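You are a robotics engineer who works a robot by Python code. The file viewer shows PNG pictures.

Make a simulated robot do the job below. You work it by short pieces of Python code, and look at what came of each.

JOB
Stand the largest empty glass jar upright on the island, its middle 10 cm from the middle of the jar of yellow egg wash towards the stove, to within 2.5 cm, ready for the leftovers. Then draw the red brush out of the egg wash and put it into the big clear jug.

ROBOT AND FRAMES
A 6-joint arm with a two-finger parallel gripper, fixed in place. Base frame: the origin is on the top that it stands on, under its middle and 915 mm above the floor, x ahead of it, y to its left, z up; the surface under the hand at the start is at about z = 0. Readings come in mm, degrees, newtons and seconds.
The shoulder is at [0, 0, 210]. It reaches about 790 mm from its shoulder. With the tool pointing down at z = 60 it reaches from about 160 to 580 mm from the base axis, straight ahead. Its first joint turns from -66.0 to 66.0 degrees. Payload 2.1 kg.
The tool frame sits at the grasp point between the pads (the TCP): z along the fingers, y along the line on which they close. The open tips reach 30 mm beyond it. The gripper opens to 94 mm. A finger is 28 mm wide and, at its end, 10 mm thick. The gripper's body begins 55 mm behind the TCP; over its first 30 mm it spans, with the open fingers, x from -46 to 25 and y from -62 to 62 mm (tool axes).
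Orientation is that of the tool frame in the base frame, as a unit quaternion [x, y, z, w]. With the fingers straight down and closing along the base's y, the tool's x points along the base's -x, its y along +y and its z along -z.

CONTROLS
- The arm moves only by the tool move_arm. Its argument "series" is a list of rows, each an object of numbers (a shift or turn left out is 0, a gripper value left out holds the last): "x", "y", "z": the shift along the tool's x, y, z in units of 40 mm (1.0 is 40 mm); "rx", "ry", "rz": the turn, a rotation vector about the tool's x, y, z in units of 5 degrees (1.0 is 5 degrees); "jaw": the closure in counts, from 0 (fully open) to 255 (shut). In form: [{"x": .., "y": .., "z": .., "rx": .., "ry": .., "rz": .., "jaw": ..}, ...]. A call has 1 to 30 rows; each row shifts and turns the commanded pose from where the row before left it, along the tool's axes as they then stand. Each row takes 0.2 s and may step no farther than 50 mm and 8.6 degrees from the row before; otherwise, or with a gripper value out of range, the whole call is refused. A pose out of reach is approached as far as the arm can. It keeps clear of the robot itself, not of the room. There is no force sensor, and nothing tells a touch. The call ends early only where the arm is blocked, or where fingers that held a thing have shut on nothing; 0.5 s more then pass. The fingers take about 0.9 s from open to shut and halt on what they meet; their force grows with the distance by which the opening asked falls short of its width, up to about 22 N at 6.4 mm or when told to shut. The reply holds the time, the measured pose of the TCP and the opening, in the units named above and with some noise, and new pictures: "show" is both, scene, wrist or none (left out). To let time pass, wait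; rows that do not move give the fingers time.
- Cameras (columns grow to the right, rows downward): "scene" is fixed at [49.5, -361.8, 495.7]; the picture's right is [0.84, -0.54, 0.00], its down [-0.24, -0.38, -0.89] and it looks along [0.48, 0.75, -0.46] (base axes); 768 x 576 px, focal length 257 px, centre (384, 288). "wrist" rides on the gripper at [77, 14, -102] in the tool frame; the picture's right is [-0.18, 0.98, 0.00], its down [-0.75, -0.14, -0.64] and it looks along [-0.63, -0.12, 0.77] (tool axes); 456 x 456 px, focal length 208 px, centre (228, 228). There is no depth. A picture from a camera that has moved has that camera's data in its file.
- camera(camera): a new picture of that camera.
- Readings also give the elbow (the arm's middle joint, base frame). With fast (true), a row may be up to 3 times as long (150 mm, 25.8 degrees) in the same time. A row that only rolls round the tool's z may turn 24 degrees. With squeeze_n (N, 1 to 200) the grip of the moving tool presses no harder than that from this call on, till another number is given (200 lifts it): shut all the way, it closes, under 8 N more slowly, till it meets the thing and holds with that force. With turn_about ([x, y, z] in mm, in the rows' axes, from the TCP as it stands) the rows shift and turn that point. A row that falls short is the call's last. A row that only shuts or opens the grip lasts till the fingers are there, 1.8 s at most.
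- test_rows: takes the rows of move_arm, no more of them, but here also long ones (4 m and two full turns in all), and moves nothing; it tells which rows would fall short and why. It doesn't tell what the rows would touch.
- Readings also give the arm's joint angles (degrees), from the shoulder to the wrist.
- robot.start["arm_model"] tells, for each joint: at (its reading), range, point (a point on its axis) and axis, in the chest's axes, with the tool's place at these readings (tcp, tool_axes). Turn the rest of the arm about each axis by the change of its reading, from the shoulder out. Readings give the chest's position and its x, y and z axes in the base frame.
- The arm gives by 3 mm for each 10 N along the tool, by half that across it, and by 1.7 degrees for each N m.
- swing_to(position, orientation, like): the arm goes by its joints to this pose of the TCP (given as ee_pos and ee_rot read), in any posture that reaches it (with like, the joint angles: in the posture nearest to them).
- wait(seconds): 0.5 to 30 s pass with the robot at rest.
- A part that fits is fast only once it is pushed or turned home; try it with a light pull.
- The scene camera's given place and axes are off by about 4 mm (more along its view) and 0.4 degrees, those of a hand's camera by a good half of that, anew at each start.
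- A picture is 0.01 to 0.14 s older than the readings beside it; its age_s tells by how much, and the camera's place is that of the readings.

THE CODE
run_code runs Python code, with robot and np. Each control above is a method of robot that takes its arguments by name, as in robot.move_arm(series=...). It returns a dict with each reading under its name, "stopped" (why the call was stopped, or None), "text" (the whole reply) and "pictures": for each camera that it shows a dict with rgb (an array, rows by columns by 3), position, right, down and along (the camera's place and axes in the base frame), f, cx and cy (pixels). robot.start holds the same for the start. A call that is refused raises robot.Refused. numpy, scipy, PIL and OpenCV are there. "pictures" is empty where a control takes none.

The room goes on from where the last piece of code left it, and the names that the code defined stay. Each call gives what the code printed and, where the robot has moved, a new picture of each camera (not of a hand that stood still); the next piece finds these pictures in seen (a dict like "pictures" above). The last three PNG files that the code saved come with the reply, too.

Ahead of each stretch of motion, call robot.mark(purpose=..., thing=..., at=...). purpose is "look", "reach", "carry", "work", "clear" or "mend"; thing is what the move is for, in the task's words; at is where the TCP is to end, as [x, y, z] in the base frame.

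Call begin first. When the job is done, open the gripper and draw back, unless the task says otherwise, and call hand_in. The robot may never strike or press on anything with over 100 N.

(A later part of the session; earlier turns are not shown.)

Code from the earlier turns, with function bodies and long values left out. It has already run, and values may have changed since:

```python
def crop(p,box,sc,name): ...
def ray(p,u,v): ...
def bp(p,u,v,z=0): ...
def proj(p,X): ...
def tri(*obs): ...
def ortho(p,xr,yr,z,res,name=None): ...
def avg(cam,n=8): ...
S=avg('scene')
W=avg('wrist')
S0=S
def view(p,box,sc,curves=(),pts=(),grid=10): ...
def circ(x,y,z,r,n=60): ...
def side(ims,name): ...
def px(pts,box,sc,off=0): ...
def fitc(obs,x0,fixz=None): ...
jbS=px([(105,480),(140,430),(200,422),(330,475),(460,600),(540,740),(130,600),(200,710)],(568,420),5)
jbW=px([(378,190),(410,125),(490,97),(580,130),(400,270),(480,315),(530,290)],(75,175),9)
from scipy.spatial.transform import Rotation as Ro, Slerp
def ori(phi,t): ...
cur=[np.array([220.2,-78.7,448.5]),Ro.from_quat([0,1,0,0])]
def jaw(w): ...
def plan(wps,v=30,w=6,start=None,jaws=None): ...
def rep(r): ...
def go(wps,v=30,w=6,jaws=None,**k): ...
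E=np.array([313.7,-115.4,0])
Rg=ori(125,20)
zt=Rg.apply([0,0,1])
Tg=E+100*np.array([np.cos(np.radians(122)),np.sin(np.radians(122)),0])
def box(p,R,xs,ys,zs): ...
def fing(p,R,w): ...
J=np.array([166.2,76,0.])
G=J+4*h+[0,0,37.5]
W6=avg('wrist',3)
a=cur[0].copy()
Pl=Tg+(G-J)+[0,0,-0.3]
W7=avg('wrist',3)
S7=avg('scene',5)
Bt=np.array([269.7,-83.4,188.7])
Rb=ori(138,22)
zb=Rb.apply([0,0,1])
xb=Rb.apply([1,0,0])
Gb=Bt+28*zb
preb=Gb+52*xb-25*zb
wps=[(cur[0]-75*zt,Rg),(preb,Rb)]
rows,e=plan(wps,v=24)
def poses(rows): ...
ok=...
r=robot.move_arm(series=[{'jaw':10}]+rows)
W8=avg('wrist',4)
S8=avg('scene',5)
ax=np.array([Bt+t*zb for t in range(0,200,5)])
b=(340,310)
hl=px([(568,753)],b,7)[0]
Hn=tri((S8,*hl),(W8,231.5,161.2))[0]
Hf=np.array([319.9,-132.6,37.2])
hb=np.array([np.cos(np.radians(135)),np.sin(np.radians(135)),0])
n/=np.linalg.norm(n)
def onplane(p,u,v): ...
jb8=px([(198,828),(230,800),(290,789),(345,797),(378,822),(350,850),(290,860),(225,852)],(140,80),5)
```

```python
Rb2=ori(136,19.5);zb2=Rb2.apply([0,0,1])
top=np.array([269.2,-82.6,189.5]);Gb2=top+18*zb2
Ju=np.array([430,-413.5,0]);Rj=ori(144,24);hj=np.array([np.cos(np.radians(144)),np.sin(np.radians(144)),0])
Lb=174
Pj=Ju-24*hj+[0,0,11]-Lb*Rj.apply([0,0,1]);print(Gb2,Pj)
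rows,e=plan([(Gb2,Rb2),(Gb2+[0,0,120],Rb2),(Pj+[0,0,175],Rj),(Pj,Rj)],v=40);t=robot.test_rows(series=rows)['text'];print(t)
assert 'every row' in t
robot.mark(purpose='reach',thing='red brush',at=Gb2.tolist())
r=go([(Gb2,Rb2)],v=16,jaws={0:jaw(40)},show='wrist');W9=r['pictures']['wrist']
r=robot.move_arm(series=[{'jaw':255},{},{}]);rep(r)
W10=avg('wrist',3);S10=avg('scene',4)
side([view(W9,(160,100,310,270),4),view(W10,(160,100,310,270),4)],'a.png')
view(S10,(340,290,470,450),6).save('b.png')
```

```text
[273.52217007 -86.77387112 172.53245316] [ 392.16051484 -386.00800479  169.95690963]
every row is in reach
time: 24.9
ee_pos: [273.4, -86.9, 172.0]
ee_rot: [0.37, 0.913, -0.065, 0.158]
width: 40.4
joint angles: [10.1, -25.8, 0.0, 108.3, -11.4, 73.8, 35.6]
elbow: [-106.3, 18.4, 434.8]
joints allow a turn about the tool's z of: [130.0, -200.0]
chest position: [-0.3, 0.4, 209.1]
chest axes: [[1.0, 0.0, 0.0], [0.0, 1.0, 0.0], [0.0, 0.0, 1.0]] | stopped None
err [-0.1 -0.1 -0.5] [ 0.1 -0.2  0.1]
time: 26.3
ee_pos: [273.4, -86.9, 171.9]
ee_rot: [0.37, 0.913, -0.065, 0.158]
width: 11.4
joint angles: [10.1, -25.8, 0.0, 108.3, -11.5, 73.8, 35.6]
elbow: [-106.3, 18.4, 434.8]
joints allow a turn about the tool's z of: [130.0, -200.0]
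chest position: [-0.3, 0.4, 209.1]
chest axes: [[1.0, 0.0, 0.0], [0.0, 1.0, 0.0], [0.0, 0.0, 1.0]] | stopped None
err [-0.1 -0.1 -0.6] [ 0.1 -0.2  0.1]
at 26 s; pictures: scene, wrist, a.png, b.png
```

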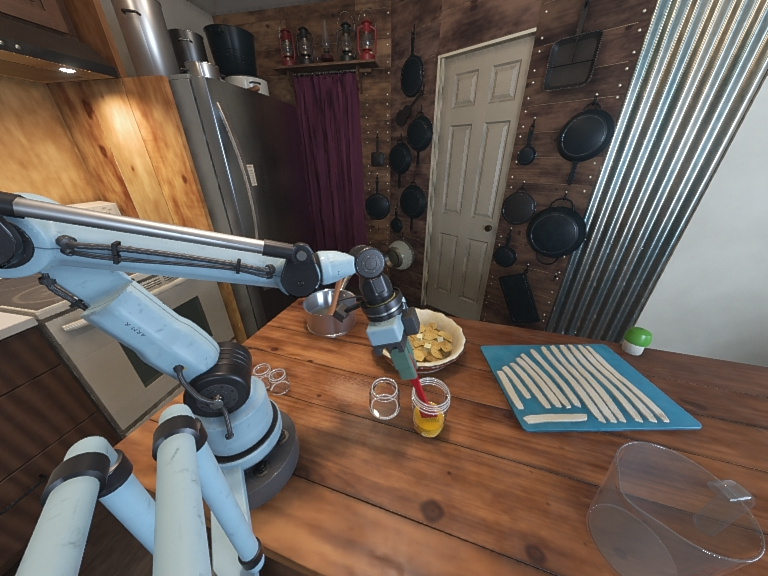

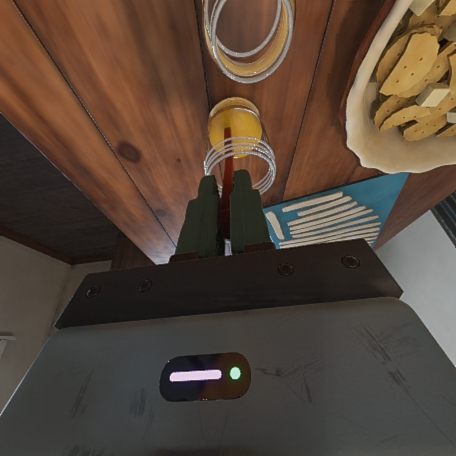

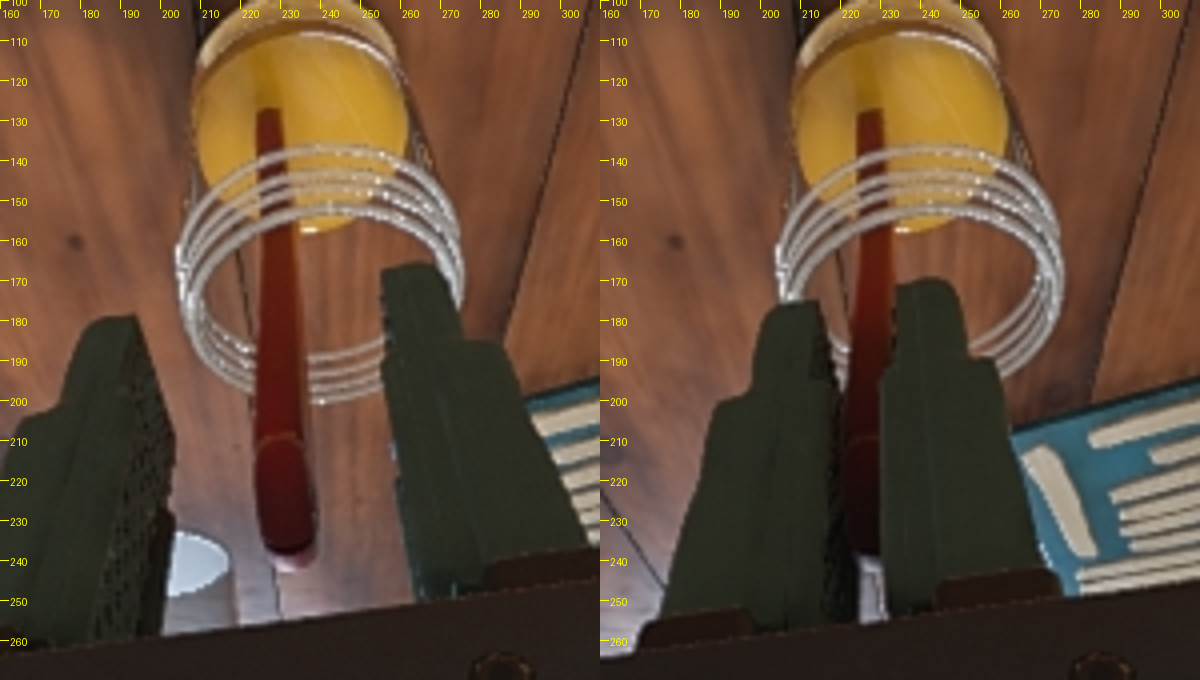

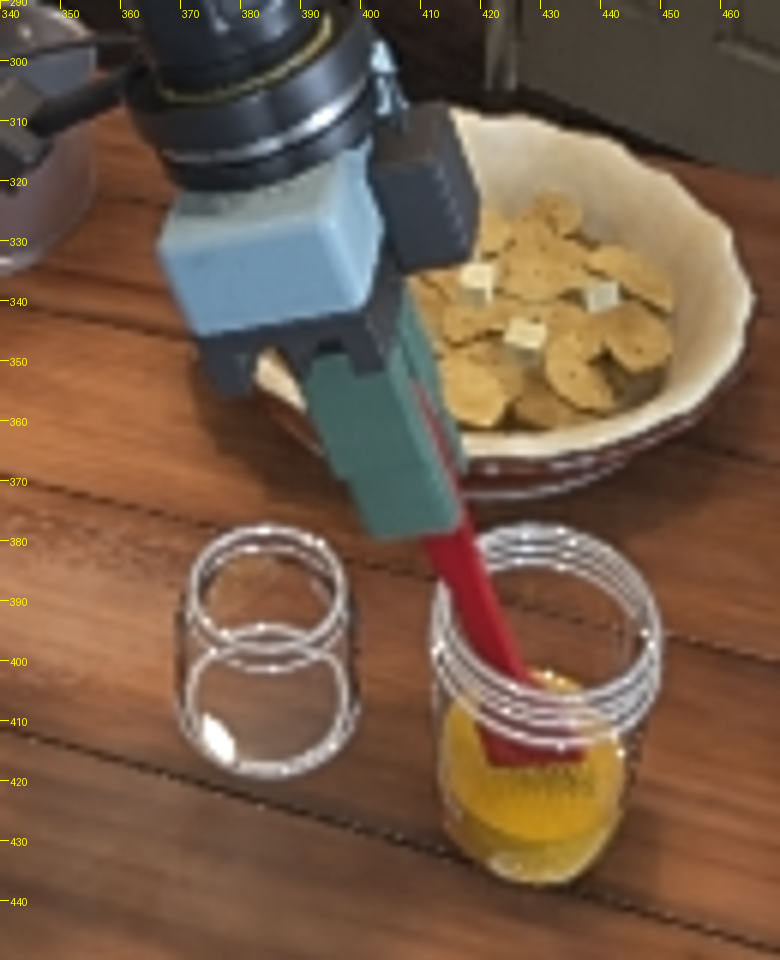

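```python
up=Gb2+[4,4,118]
robot.mark(purpose='work',thing='red brush',at=up.tolist())
r=go([(Gb2+[3,3,30],Rb2),(up,Rb2)],v=14)
W11=avg('wrist',3);S11=avg('scene',4)
def brush(p,R): return p+R.apply([[x,0,z] for x in(-16.5,16.5) for z in np.linspace(128,Lb,12)]+[[0,0,z] for z in np.linspace(-18,Lb,40)])
B=brush(np.array(r['ee_pos']),Ro.from_quat(r['ee_rot']))
side([view(S11,(370,290,480,450),6,curves=[B]),view(W11,(160,60,310,270),4,curves=[B])],'a.png')
```

```text
time: 28.9
ee_pos: [276.3, -82.4, 291.5]
ee_rot: [0.37, 0.913, -0.065, 0.158]
width: 11.4
joint angles: [9.0, -27.1, 0.0, 80.1, -11.8, 74.1, 36.8]
elbow: [-112.7, 18.4, 430.9]
joints allow a turn about the tool's z of: [130.0, -200.0]
chest position: [-0.3, 0.4, 209.1]
chest axes: [[1.0, 0.0, 0.0], [0.0, 1.0, 0.0], [0.0, 0.0, 1.0]] | stopped None
err [-1.2  0.4  1. ] [ 0.1 -0.2  0.1]
at 29 s; pictures: scene, wrist, a.png
```

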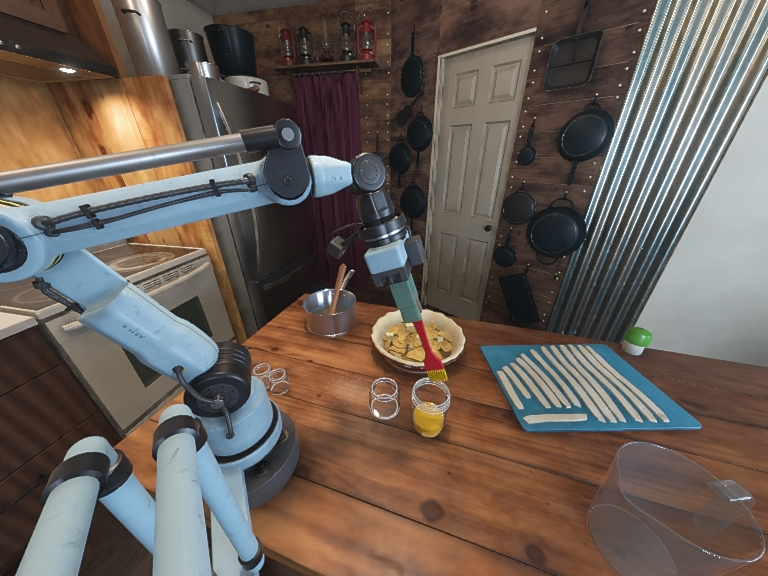

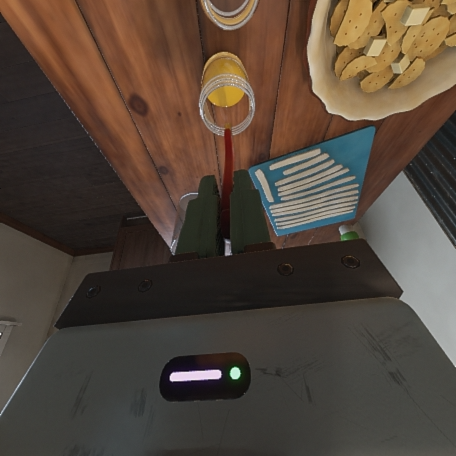

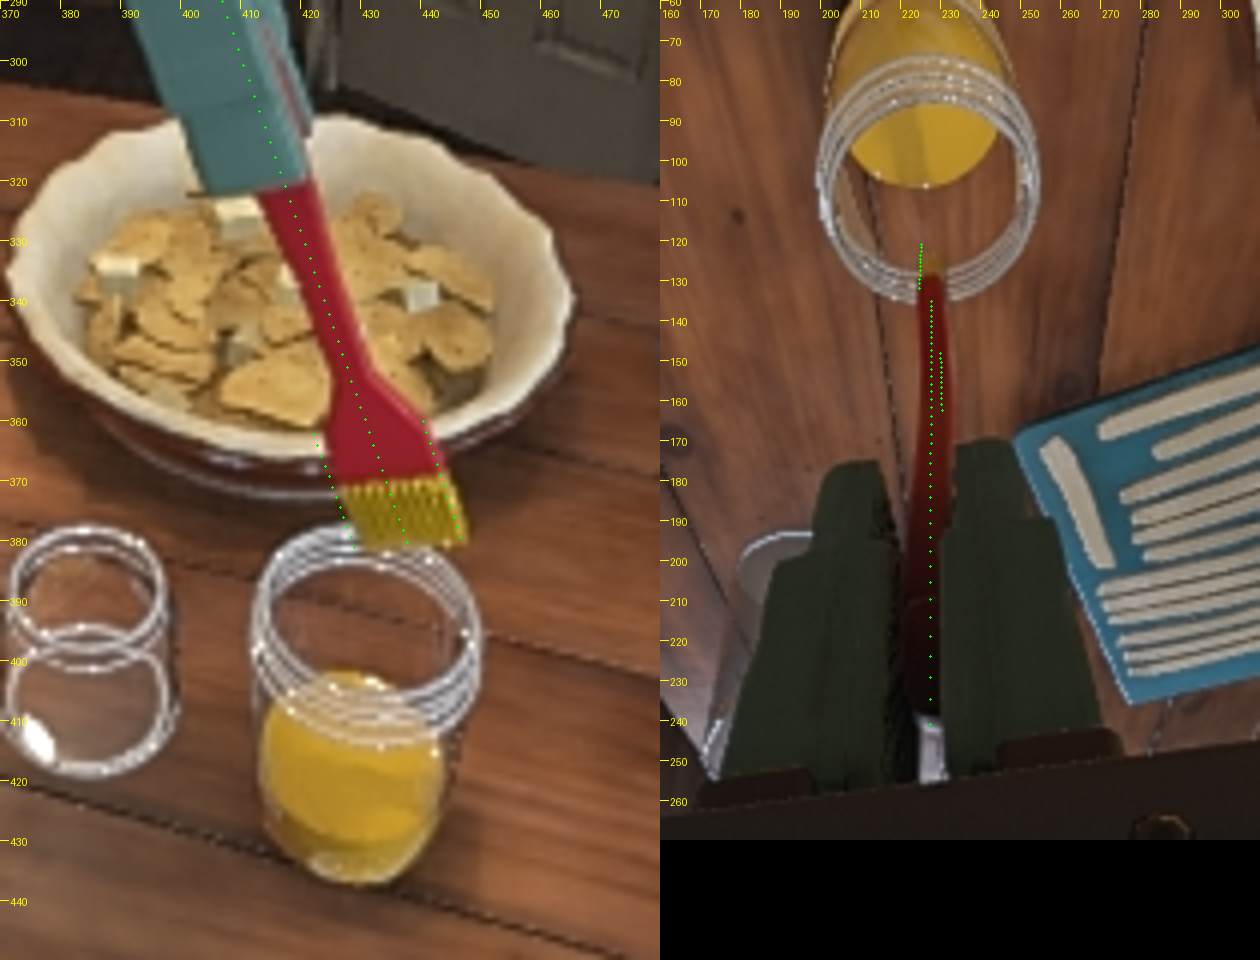

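```python
zj=Rj.apply([0,0,1]);Aj=Ju-6*hj+[0,0,180]-Lb*zj
robot.mark(purpose='carry',thing='red brush',at=Pj.tolist())
mid=(cur[0]+Aj)/2;mid[2]=Aj[2]+4
r=go([(mid,ori(140,22)),(Aj,Rj)],v=30)
W12=avg('wrist',4);S12=avg('scene',4)
B=brush(np.array(r['ee_pos']),Ro.from_quat(r['ee_rot']));cs=[B,circ(*Ju[:2],146,59),circ(*Ju[:2],3,47)]
view(S12,(540,330,768,576),4,curves=cs,grid=20).save('a.png');view(W12,(130,40,330,240),5,curves=cs).save('b.png')
```

```text
time: 31.9
ee_pos: [375.3, -376.9, 339.3]
ee_rot: [0.303, 0.93, -0.065, 0.196]
width: 11.4
joint angles: [46.5, 28.5, 0.0, 69.1, 4.3, 66.5, -11.2]
elbow: [79.9, -86.7, 429.5]
joints allow a turn about the tool's z of: [180.0, -160.0]
chest position: [-0.3, 0.4, 209.1]
chest axes: [[1.0, 0.0, 0.0], [0.0, 1.0, 0.0], [0.0, 0.0, 1.0]] | stopped None
err [-2.3 -1.5  0.3] [0.2 0.2 0.1]
at 32 s; pictures: scene, wrist, a.png, b.png
```

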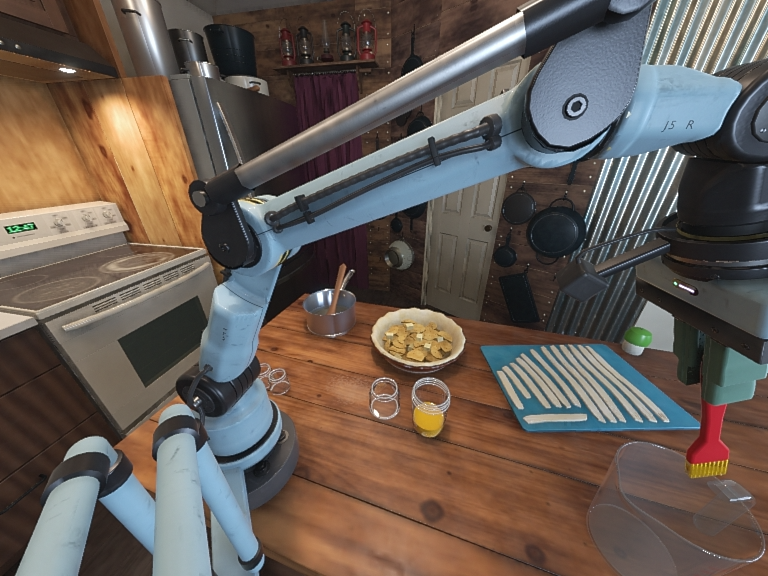

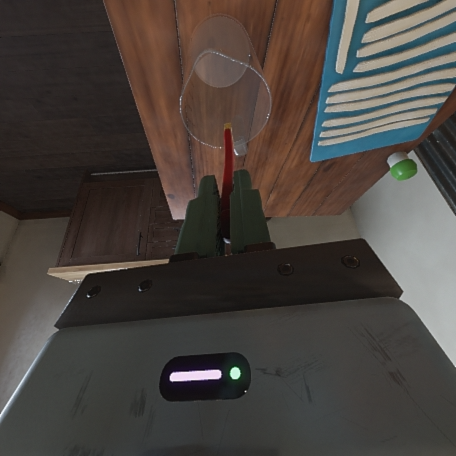

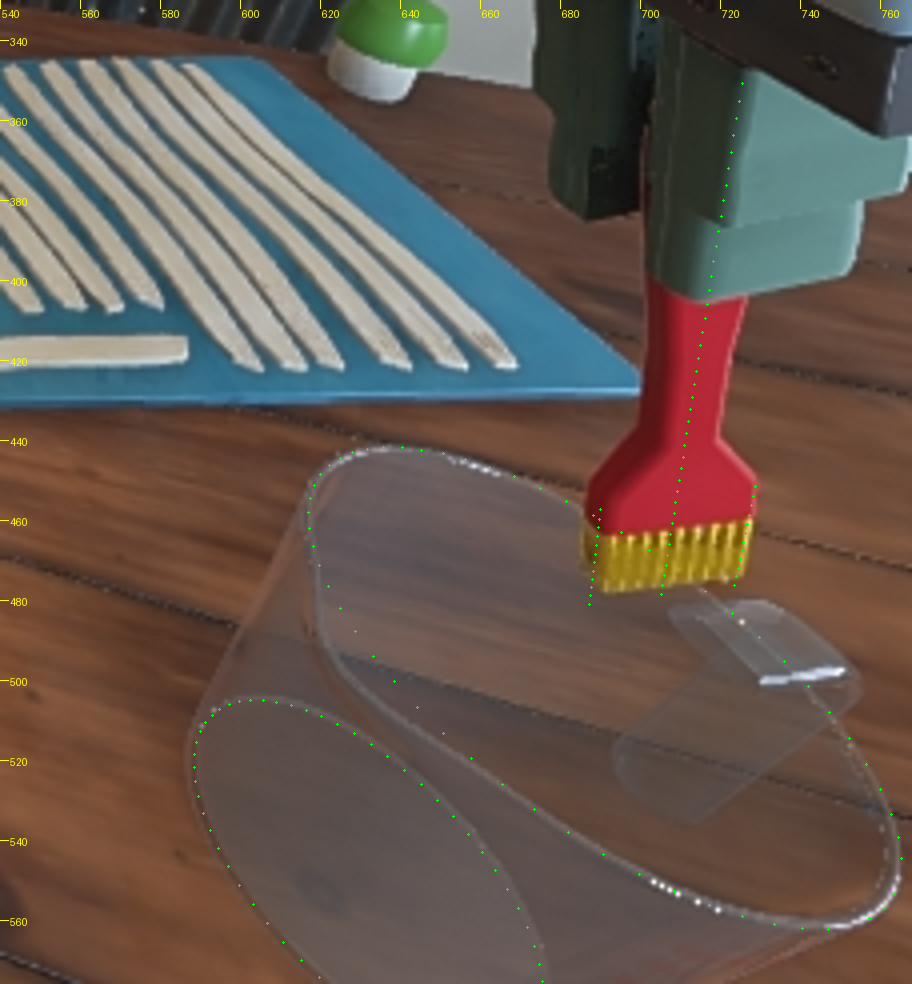

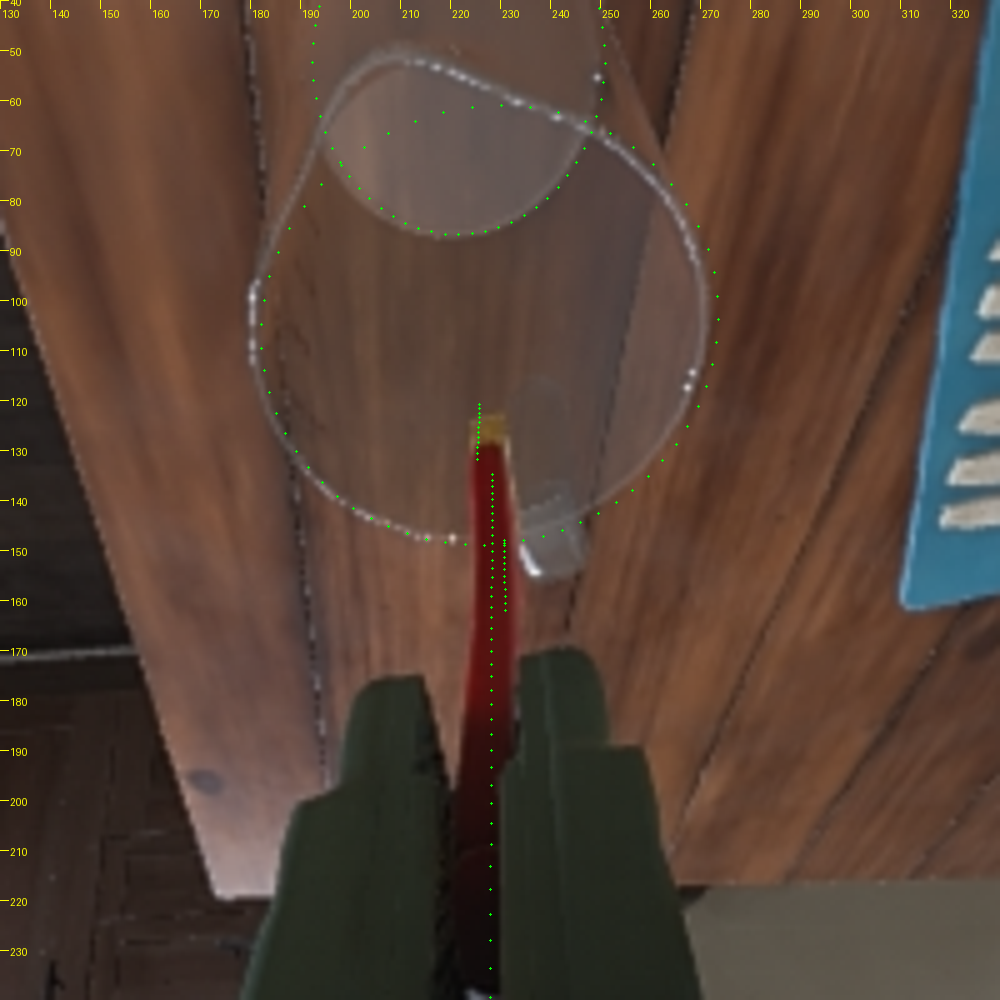

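```python
Lb=171;Ju=np.array([429.5,-414,0]);Rj2=ori(158,24);hj=np.array([np.cos(np.radians(158)),np.sin(np.radians(158)),0]);zj=Rj2.apply([0,0,1])
Pj=Ju-24*hj+[0,0,11]-Lb*zj+[1,.5,0];print(Pj)
robot.mark(purpose='carry',thing='red brush',at=Pj.tolist())
r=go([(Pj+[0,0,50],Rj2),(Pj,Rj2)],v=19)
W13=avg('wrist',4);S13=avg('scene',4)
B=brush(np.array(r['ee_pos']),Ro.from_quat(r['ee_rot']));cs=[B,circ(*Ju[:2],3,47)]
view(S13,(540,330,768,576),4,curves=cs,grid=20).save('a.png');view(W13,(110,60,350,270),4,curves=cs).save('b.png')
```

```text
[ 388.26495261 -396.43593321  167.21627326]
time: 34.6
ee_pos: [385.9, -396.7, 167.8]
ee_rot: [0.187, 0.961, -0.041, 0.201]
width: 11.4
joint angles: [49.4, 34.5, 0.0, 106.1, 11.2, 69.0, -29.4]
elbow: [95.4, -107.7, 416.8]
joints allow a turn about the tool's z of: [200.0, -140.0]
chest position: [-0.3, 0.4, 209.1]
chest axes: [[1.0, 0.0, 0.0], [0.0, 1.0, 0.0], [0.0, 0.0, 1.0]] | stopped None
err [-2.4 -0.3  0.6] [ 0.2  0.3 -0. ]
at 35 s; pictures: scene, wrist, a.png, b.png
```

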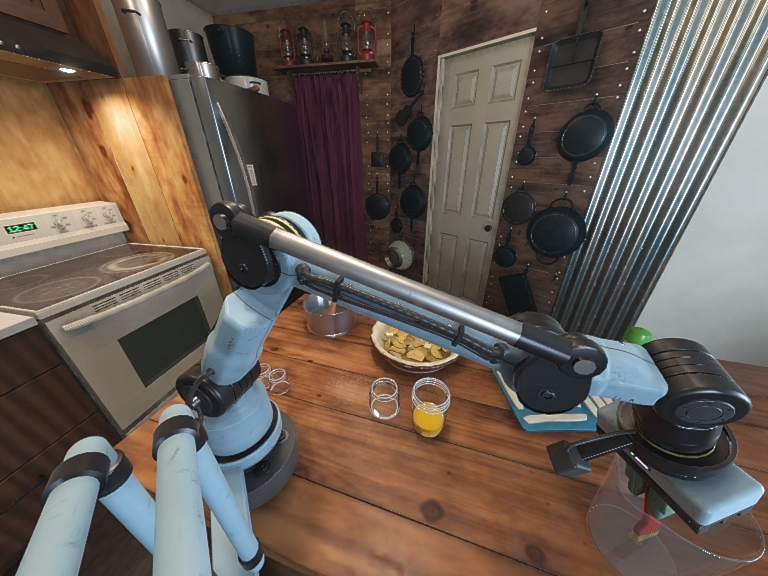

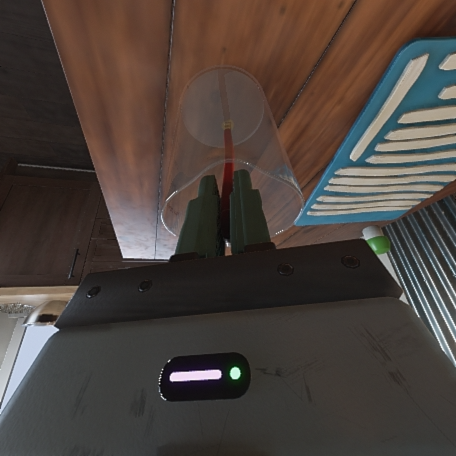

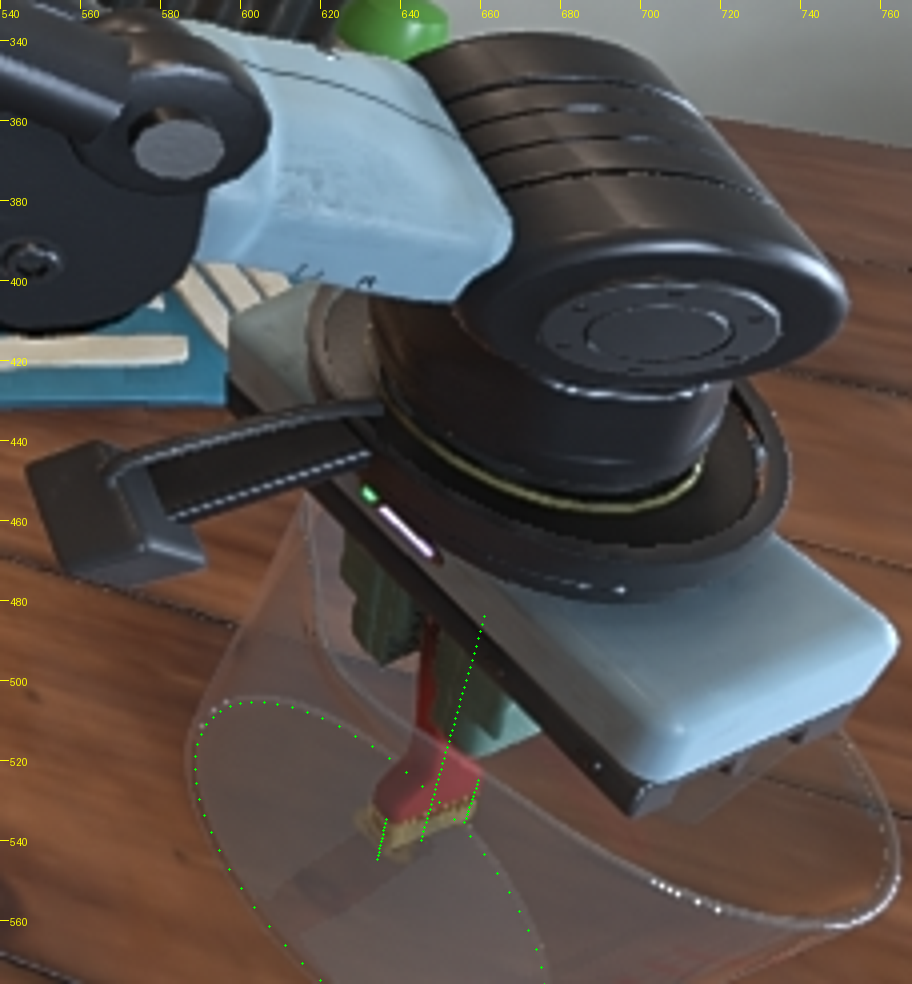

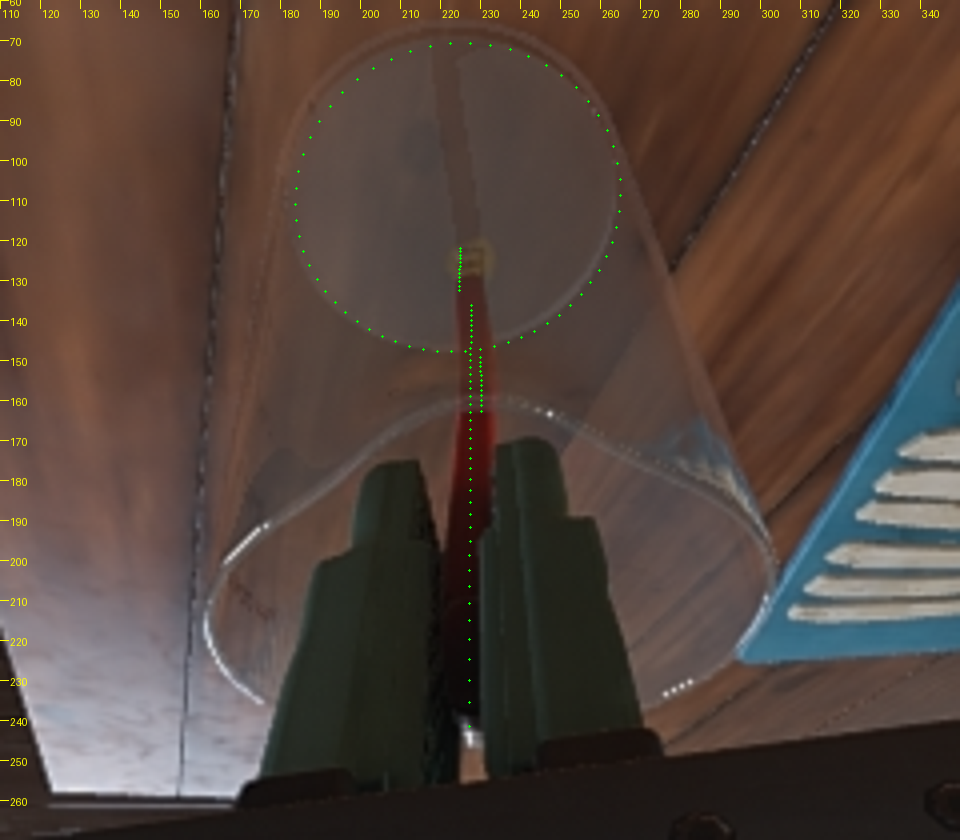

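```python
end=cur[0]+35*hj+[0,0,135]
robot.mark(purpose='clear',thing='red brush',at=end.tolist())
r=robot.move_arm(series=[{'jaw':jaw(21)},{}]);rep(r)
r=go([(cur[0]+[0,0,55],Rj2),(end,Rj2)],v=20,jaws={4:0})
W14=avg('wrist',4);S14=avg('scene',8)
cs=[circ(430,-413.5,146,59),circ(430,-413.5,3,47)]
side([view(S14,(560,400,768,576),4,curves=cs,grid=20),view(W14,(150,10,310,190),4)],'a.png')
view(S14,(355,365,465,445),10,curves=[circ(*Tg[:2],56,27),circ(*E[:2],94.8,33.9)]).save('b.png')
side([view(S0,(230,250,720,460),1.6,grid=0),view(S14,(230,250,720,460),1.6,grid=0)],'c.png')
j8=px([(437,180),(460,90),(530,15),(600,3),(700,35),(737,130),(700,230),(605,286),(500,265)],(140,80),5)
js=px([(222,545),(250,492),(312,475),(385,500),(402,545),(375,600),(312,617),(245,597)],(340,310),7)
c=fitc([(W8,j8),(S8,js)],[260,-30,56,27]);print(c)
d=c[0][:2]-E[:2];print('dist',np.hypot(*d),'dir',np.degrees(np.arctan2(d[1],d[0])))
FL,FR,BR=bp(S14,37,312),bp(S14,205,249),bp(S14,130,243);print(FL,FR,BR)
for q in((FL+BR)/2,(FL+FR)/2):
    u=(q-E)[:2];u/=np.linalg.norm(u);print(np.degrees(np.arctan2(u[1],u[0])),np.linalg.norm(100*u-d))
```

```text
time: 35.6
ee_pos: [386.0, -396.9, 167.8]
ee_rot: [0.187, 0.961, -0.041, 0.201]
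width: 21.6
joint angles: [49.4, 34.6, 0.0, 106.0, 11.2, 69.0, -29.4]
elbow: [95.4, -107.7, 416.8]
joints allow a turn about the tool's z of: [200.0, -140.0]
chest position: [-0.3, 0.4, 209.1]
chest axes: [[1.0, 0.0, 0.0], [0.0, 1.0, 0.0], [0.0, 0.0, 1.0]] | stopped None
err [-2.3 -0.5  0.6] [ 0.2  0.3 -0. ]
time: 38.0
ee_pos: [355.4, -383.8, 303.6]
ee_rot: [0.186, 0.96, -0.041, 0.203]
width: 93.9
joint angles: [51.4, 25.0, 0.0, 79.5, 12.1, 69.2, -31.6]
elbow: [67.6, -83.0, 437.3]
joints allow a turn about the tool's z of: [200.0, -140.0]
chest position: [-0.3, 0.4, 209.1]
chest axes: [[1.0, 0.0, 0.0], [0.0, 1.0, 0.0], [0.0, 0.0, 1.0]] | stopped None
err [-0.4 -0.5  1.4] [ 0.2  0.1 -0.1]
(array([260.8, -31.9,  57.7,  26.9]), np.float64(1.02))
dist 98.84664890627297 dir 122.35560505881718
[-5.81361423e+02  9.62331948e+02  5.68434189e-14] [ -65.04736421 1468.41799913    0.        ] [-470.95312457 1868.09147442    0.        ]
118.75388232662279 6.354353429740539
115.57561878365559 11.81443878736272
at 38 s; pictures: scene, wrist, a.png, b.png, c.png
```

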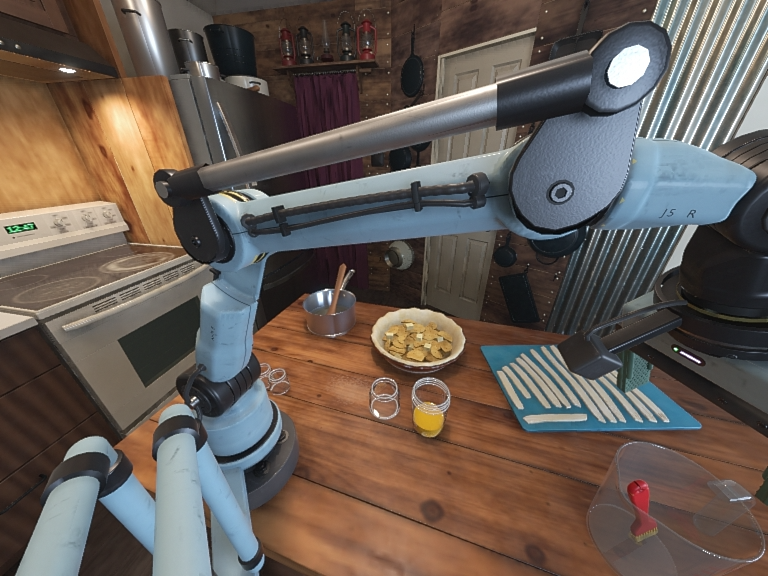

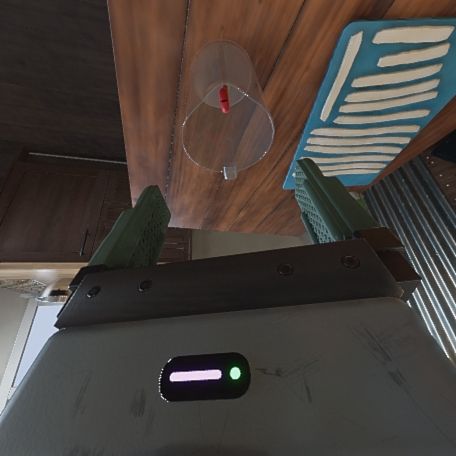

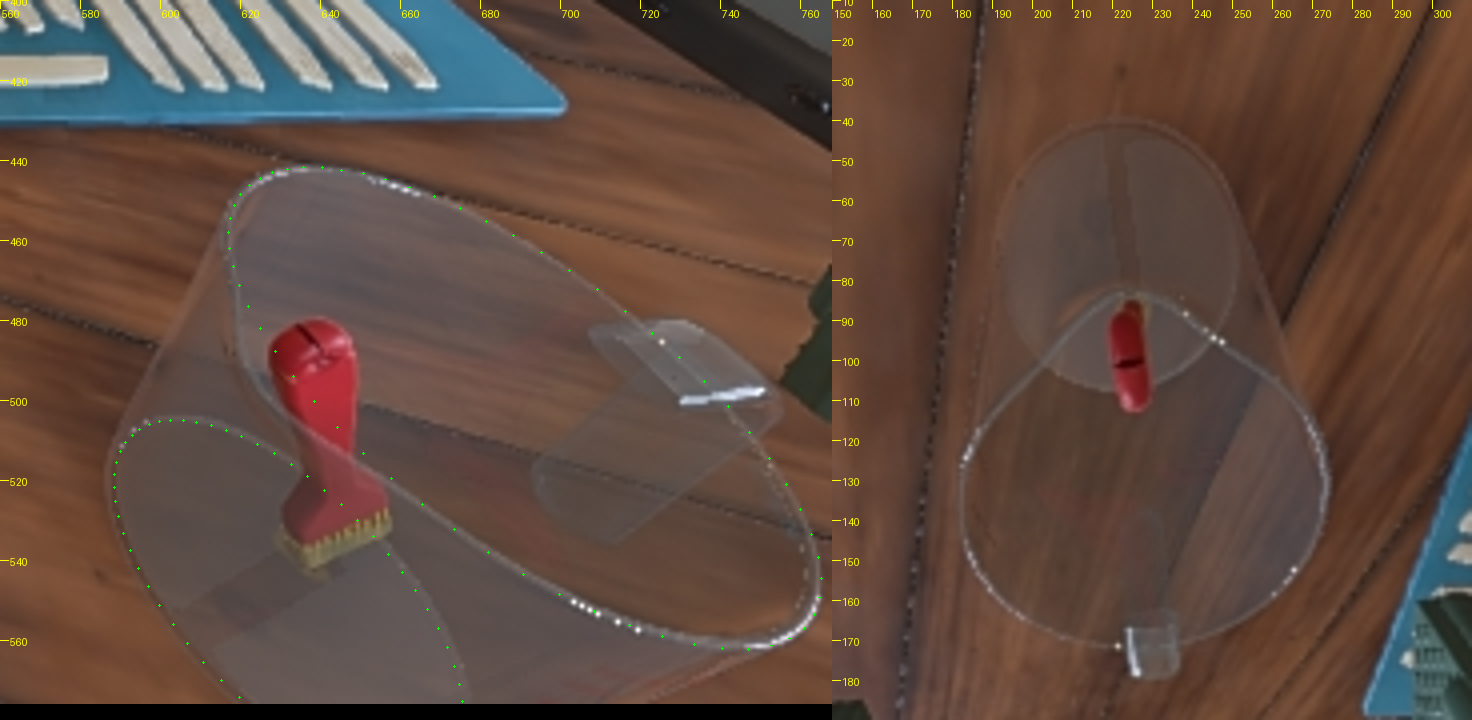

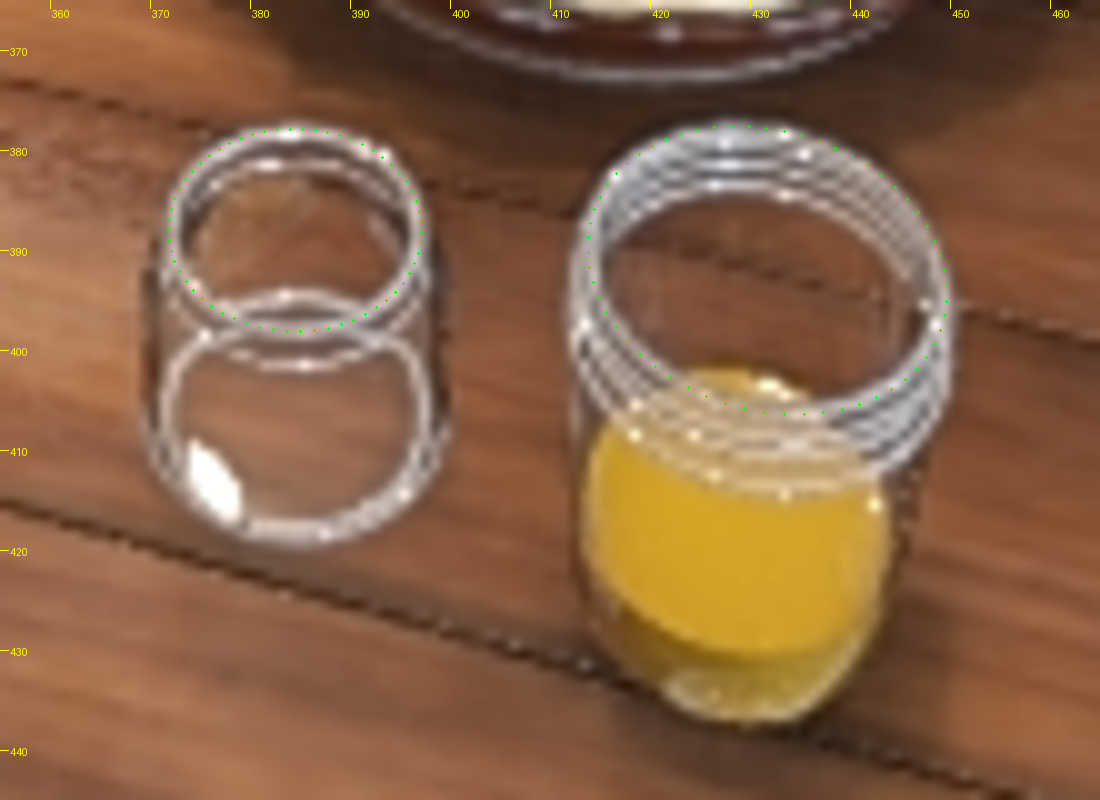

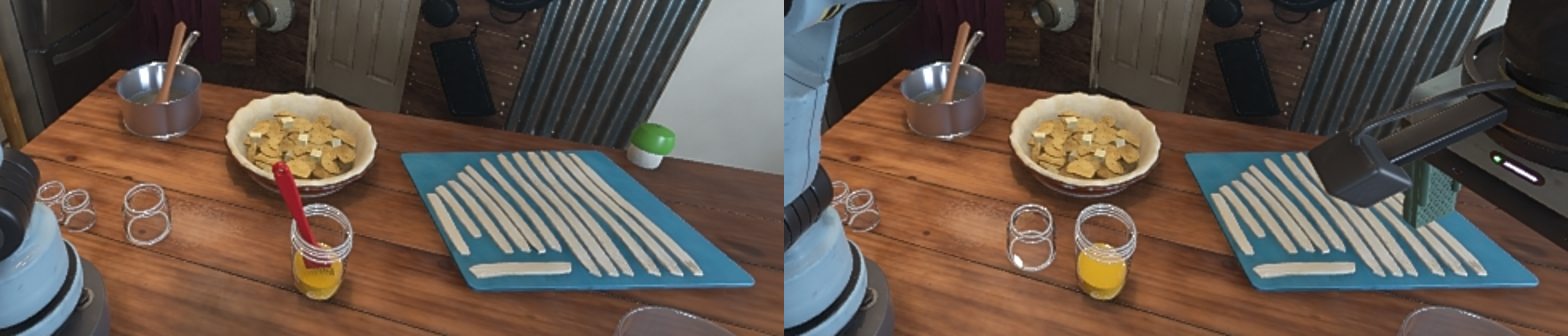

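Request:
hand_in()

```text
Handed in.
```

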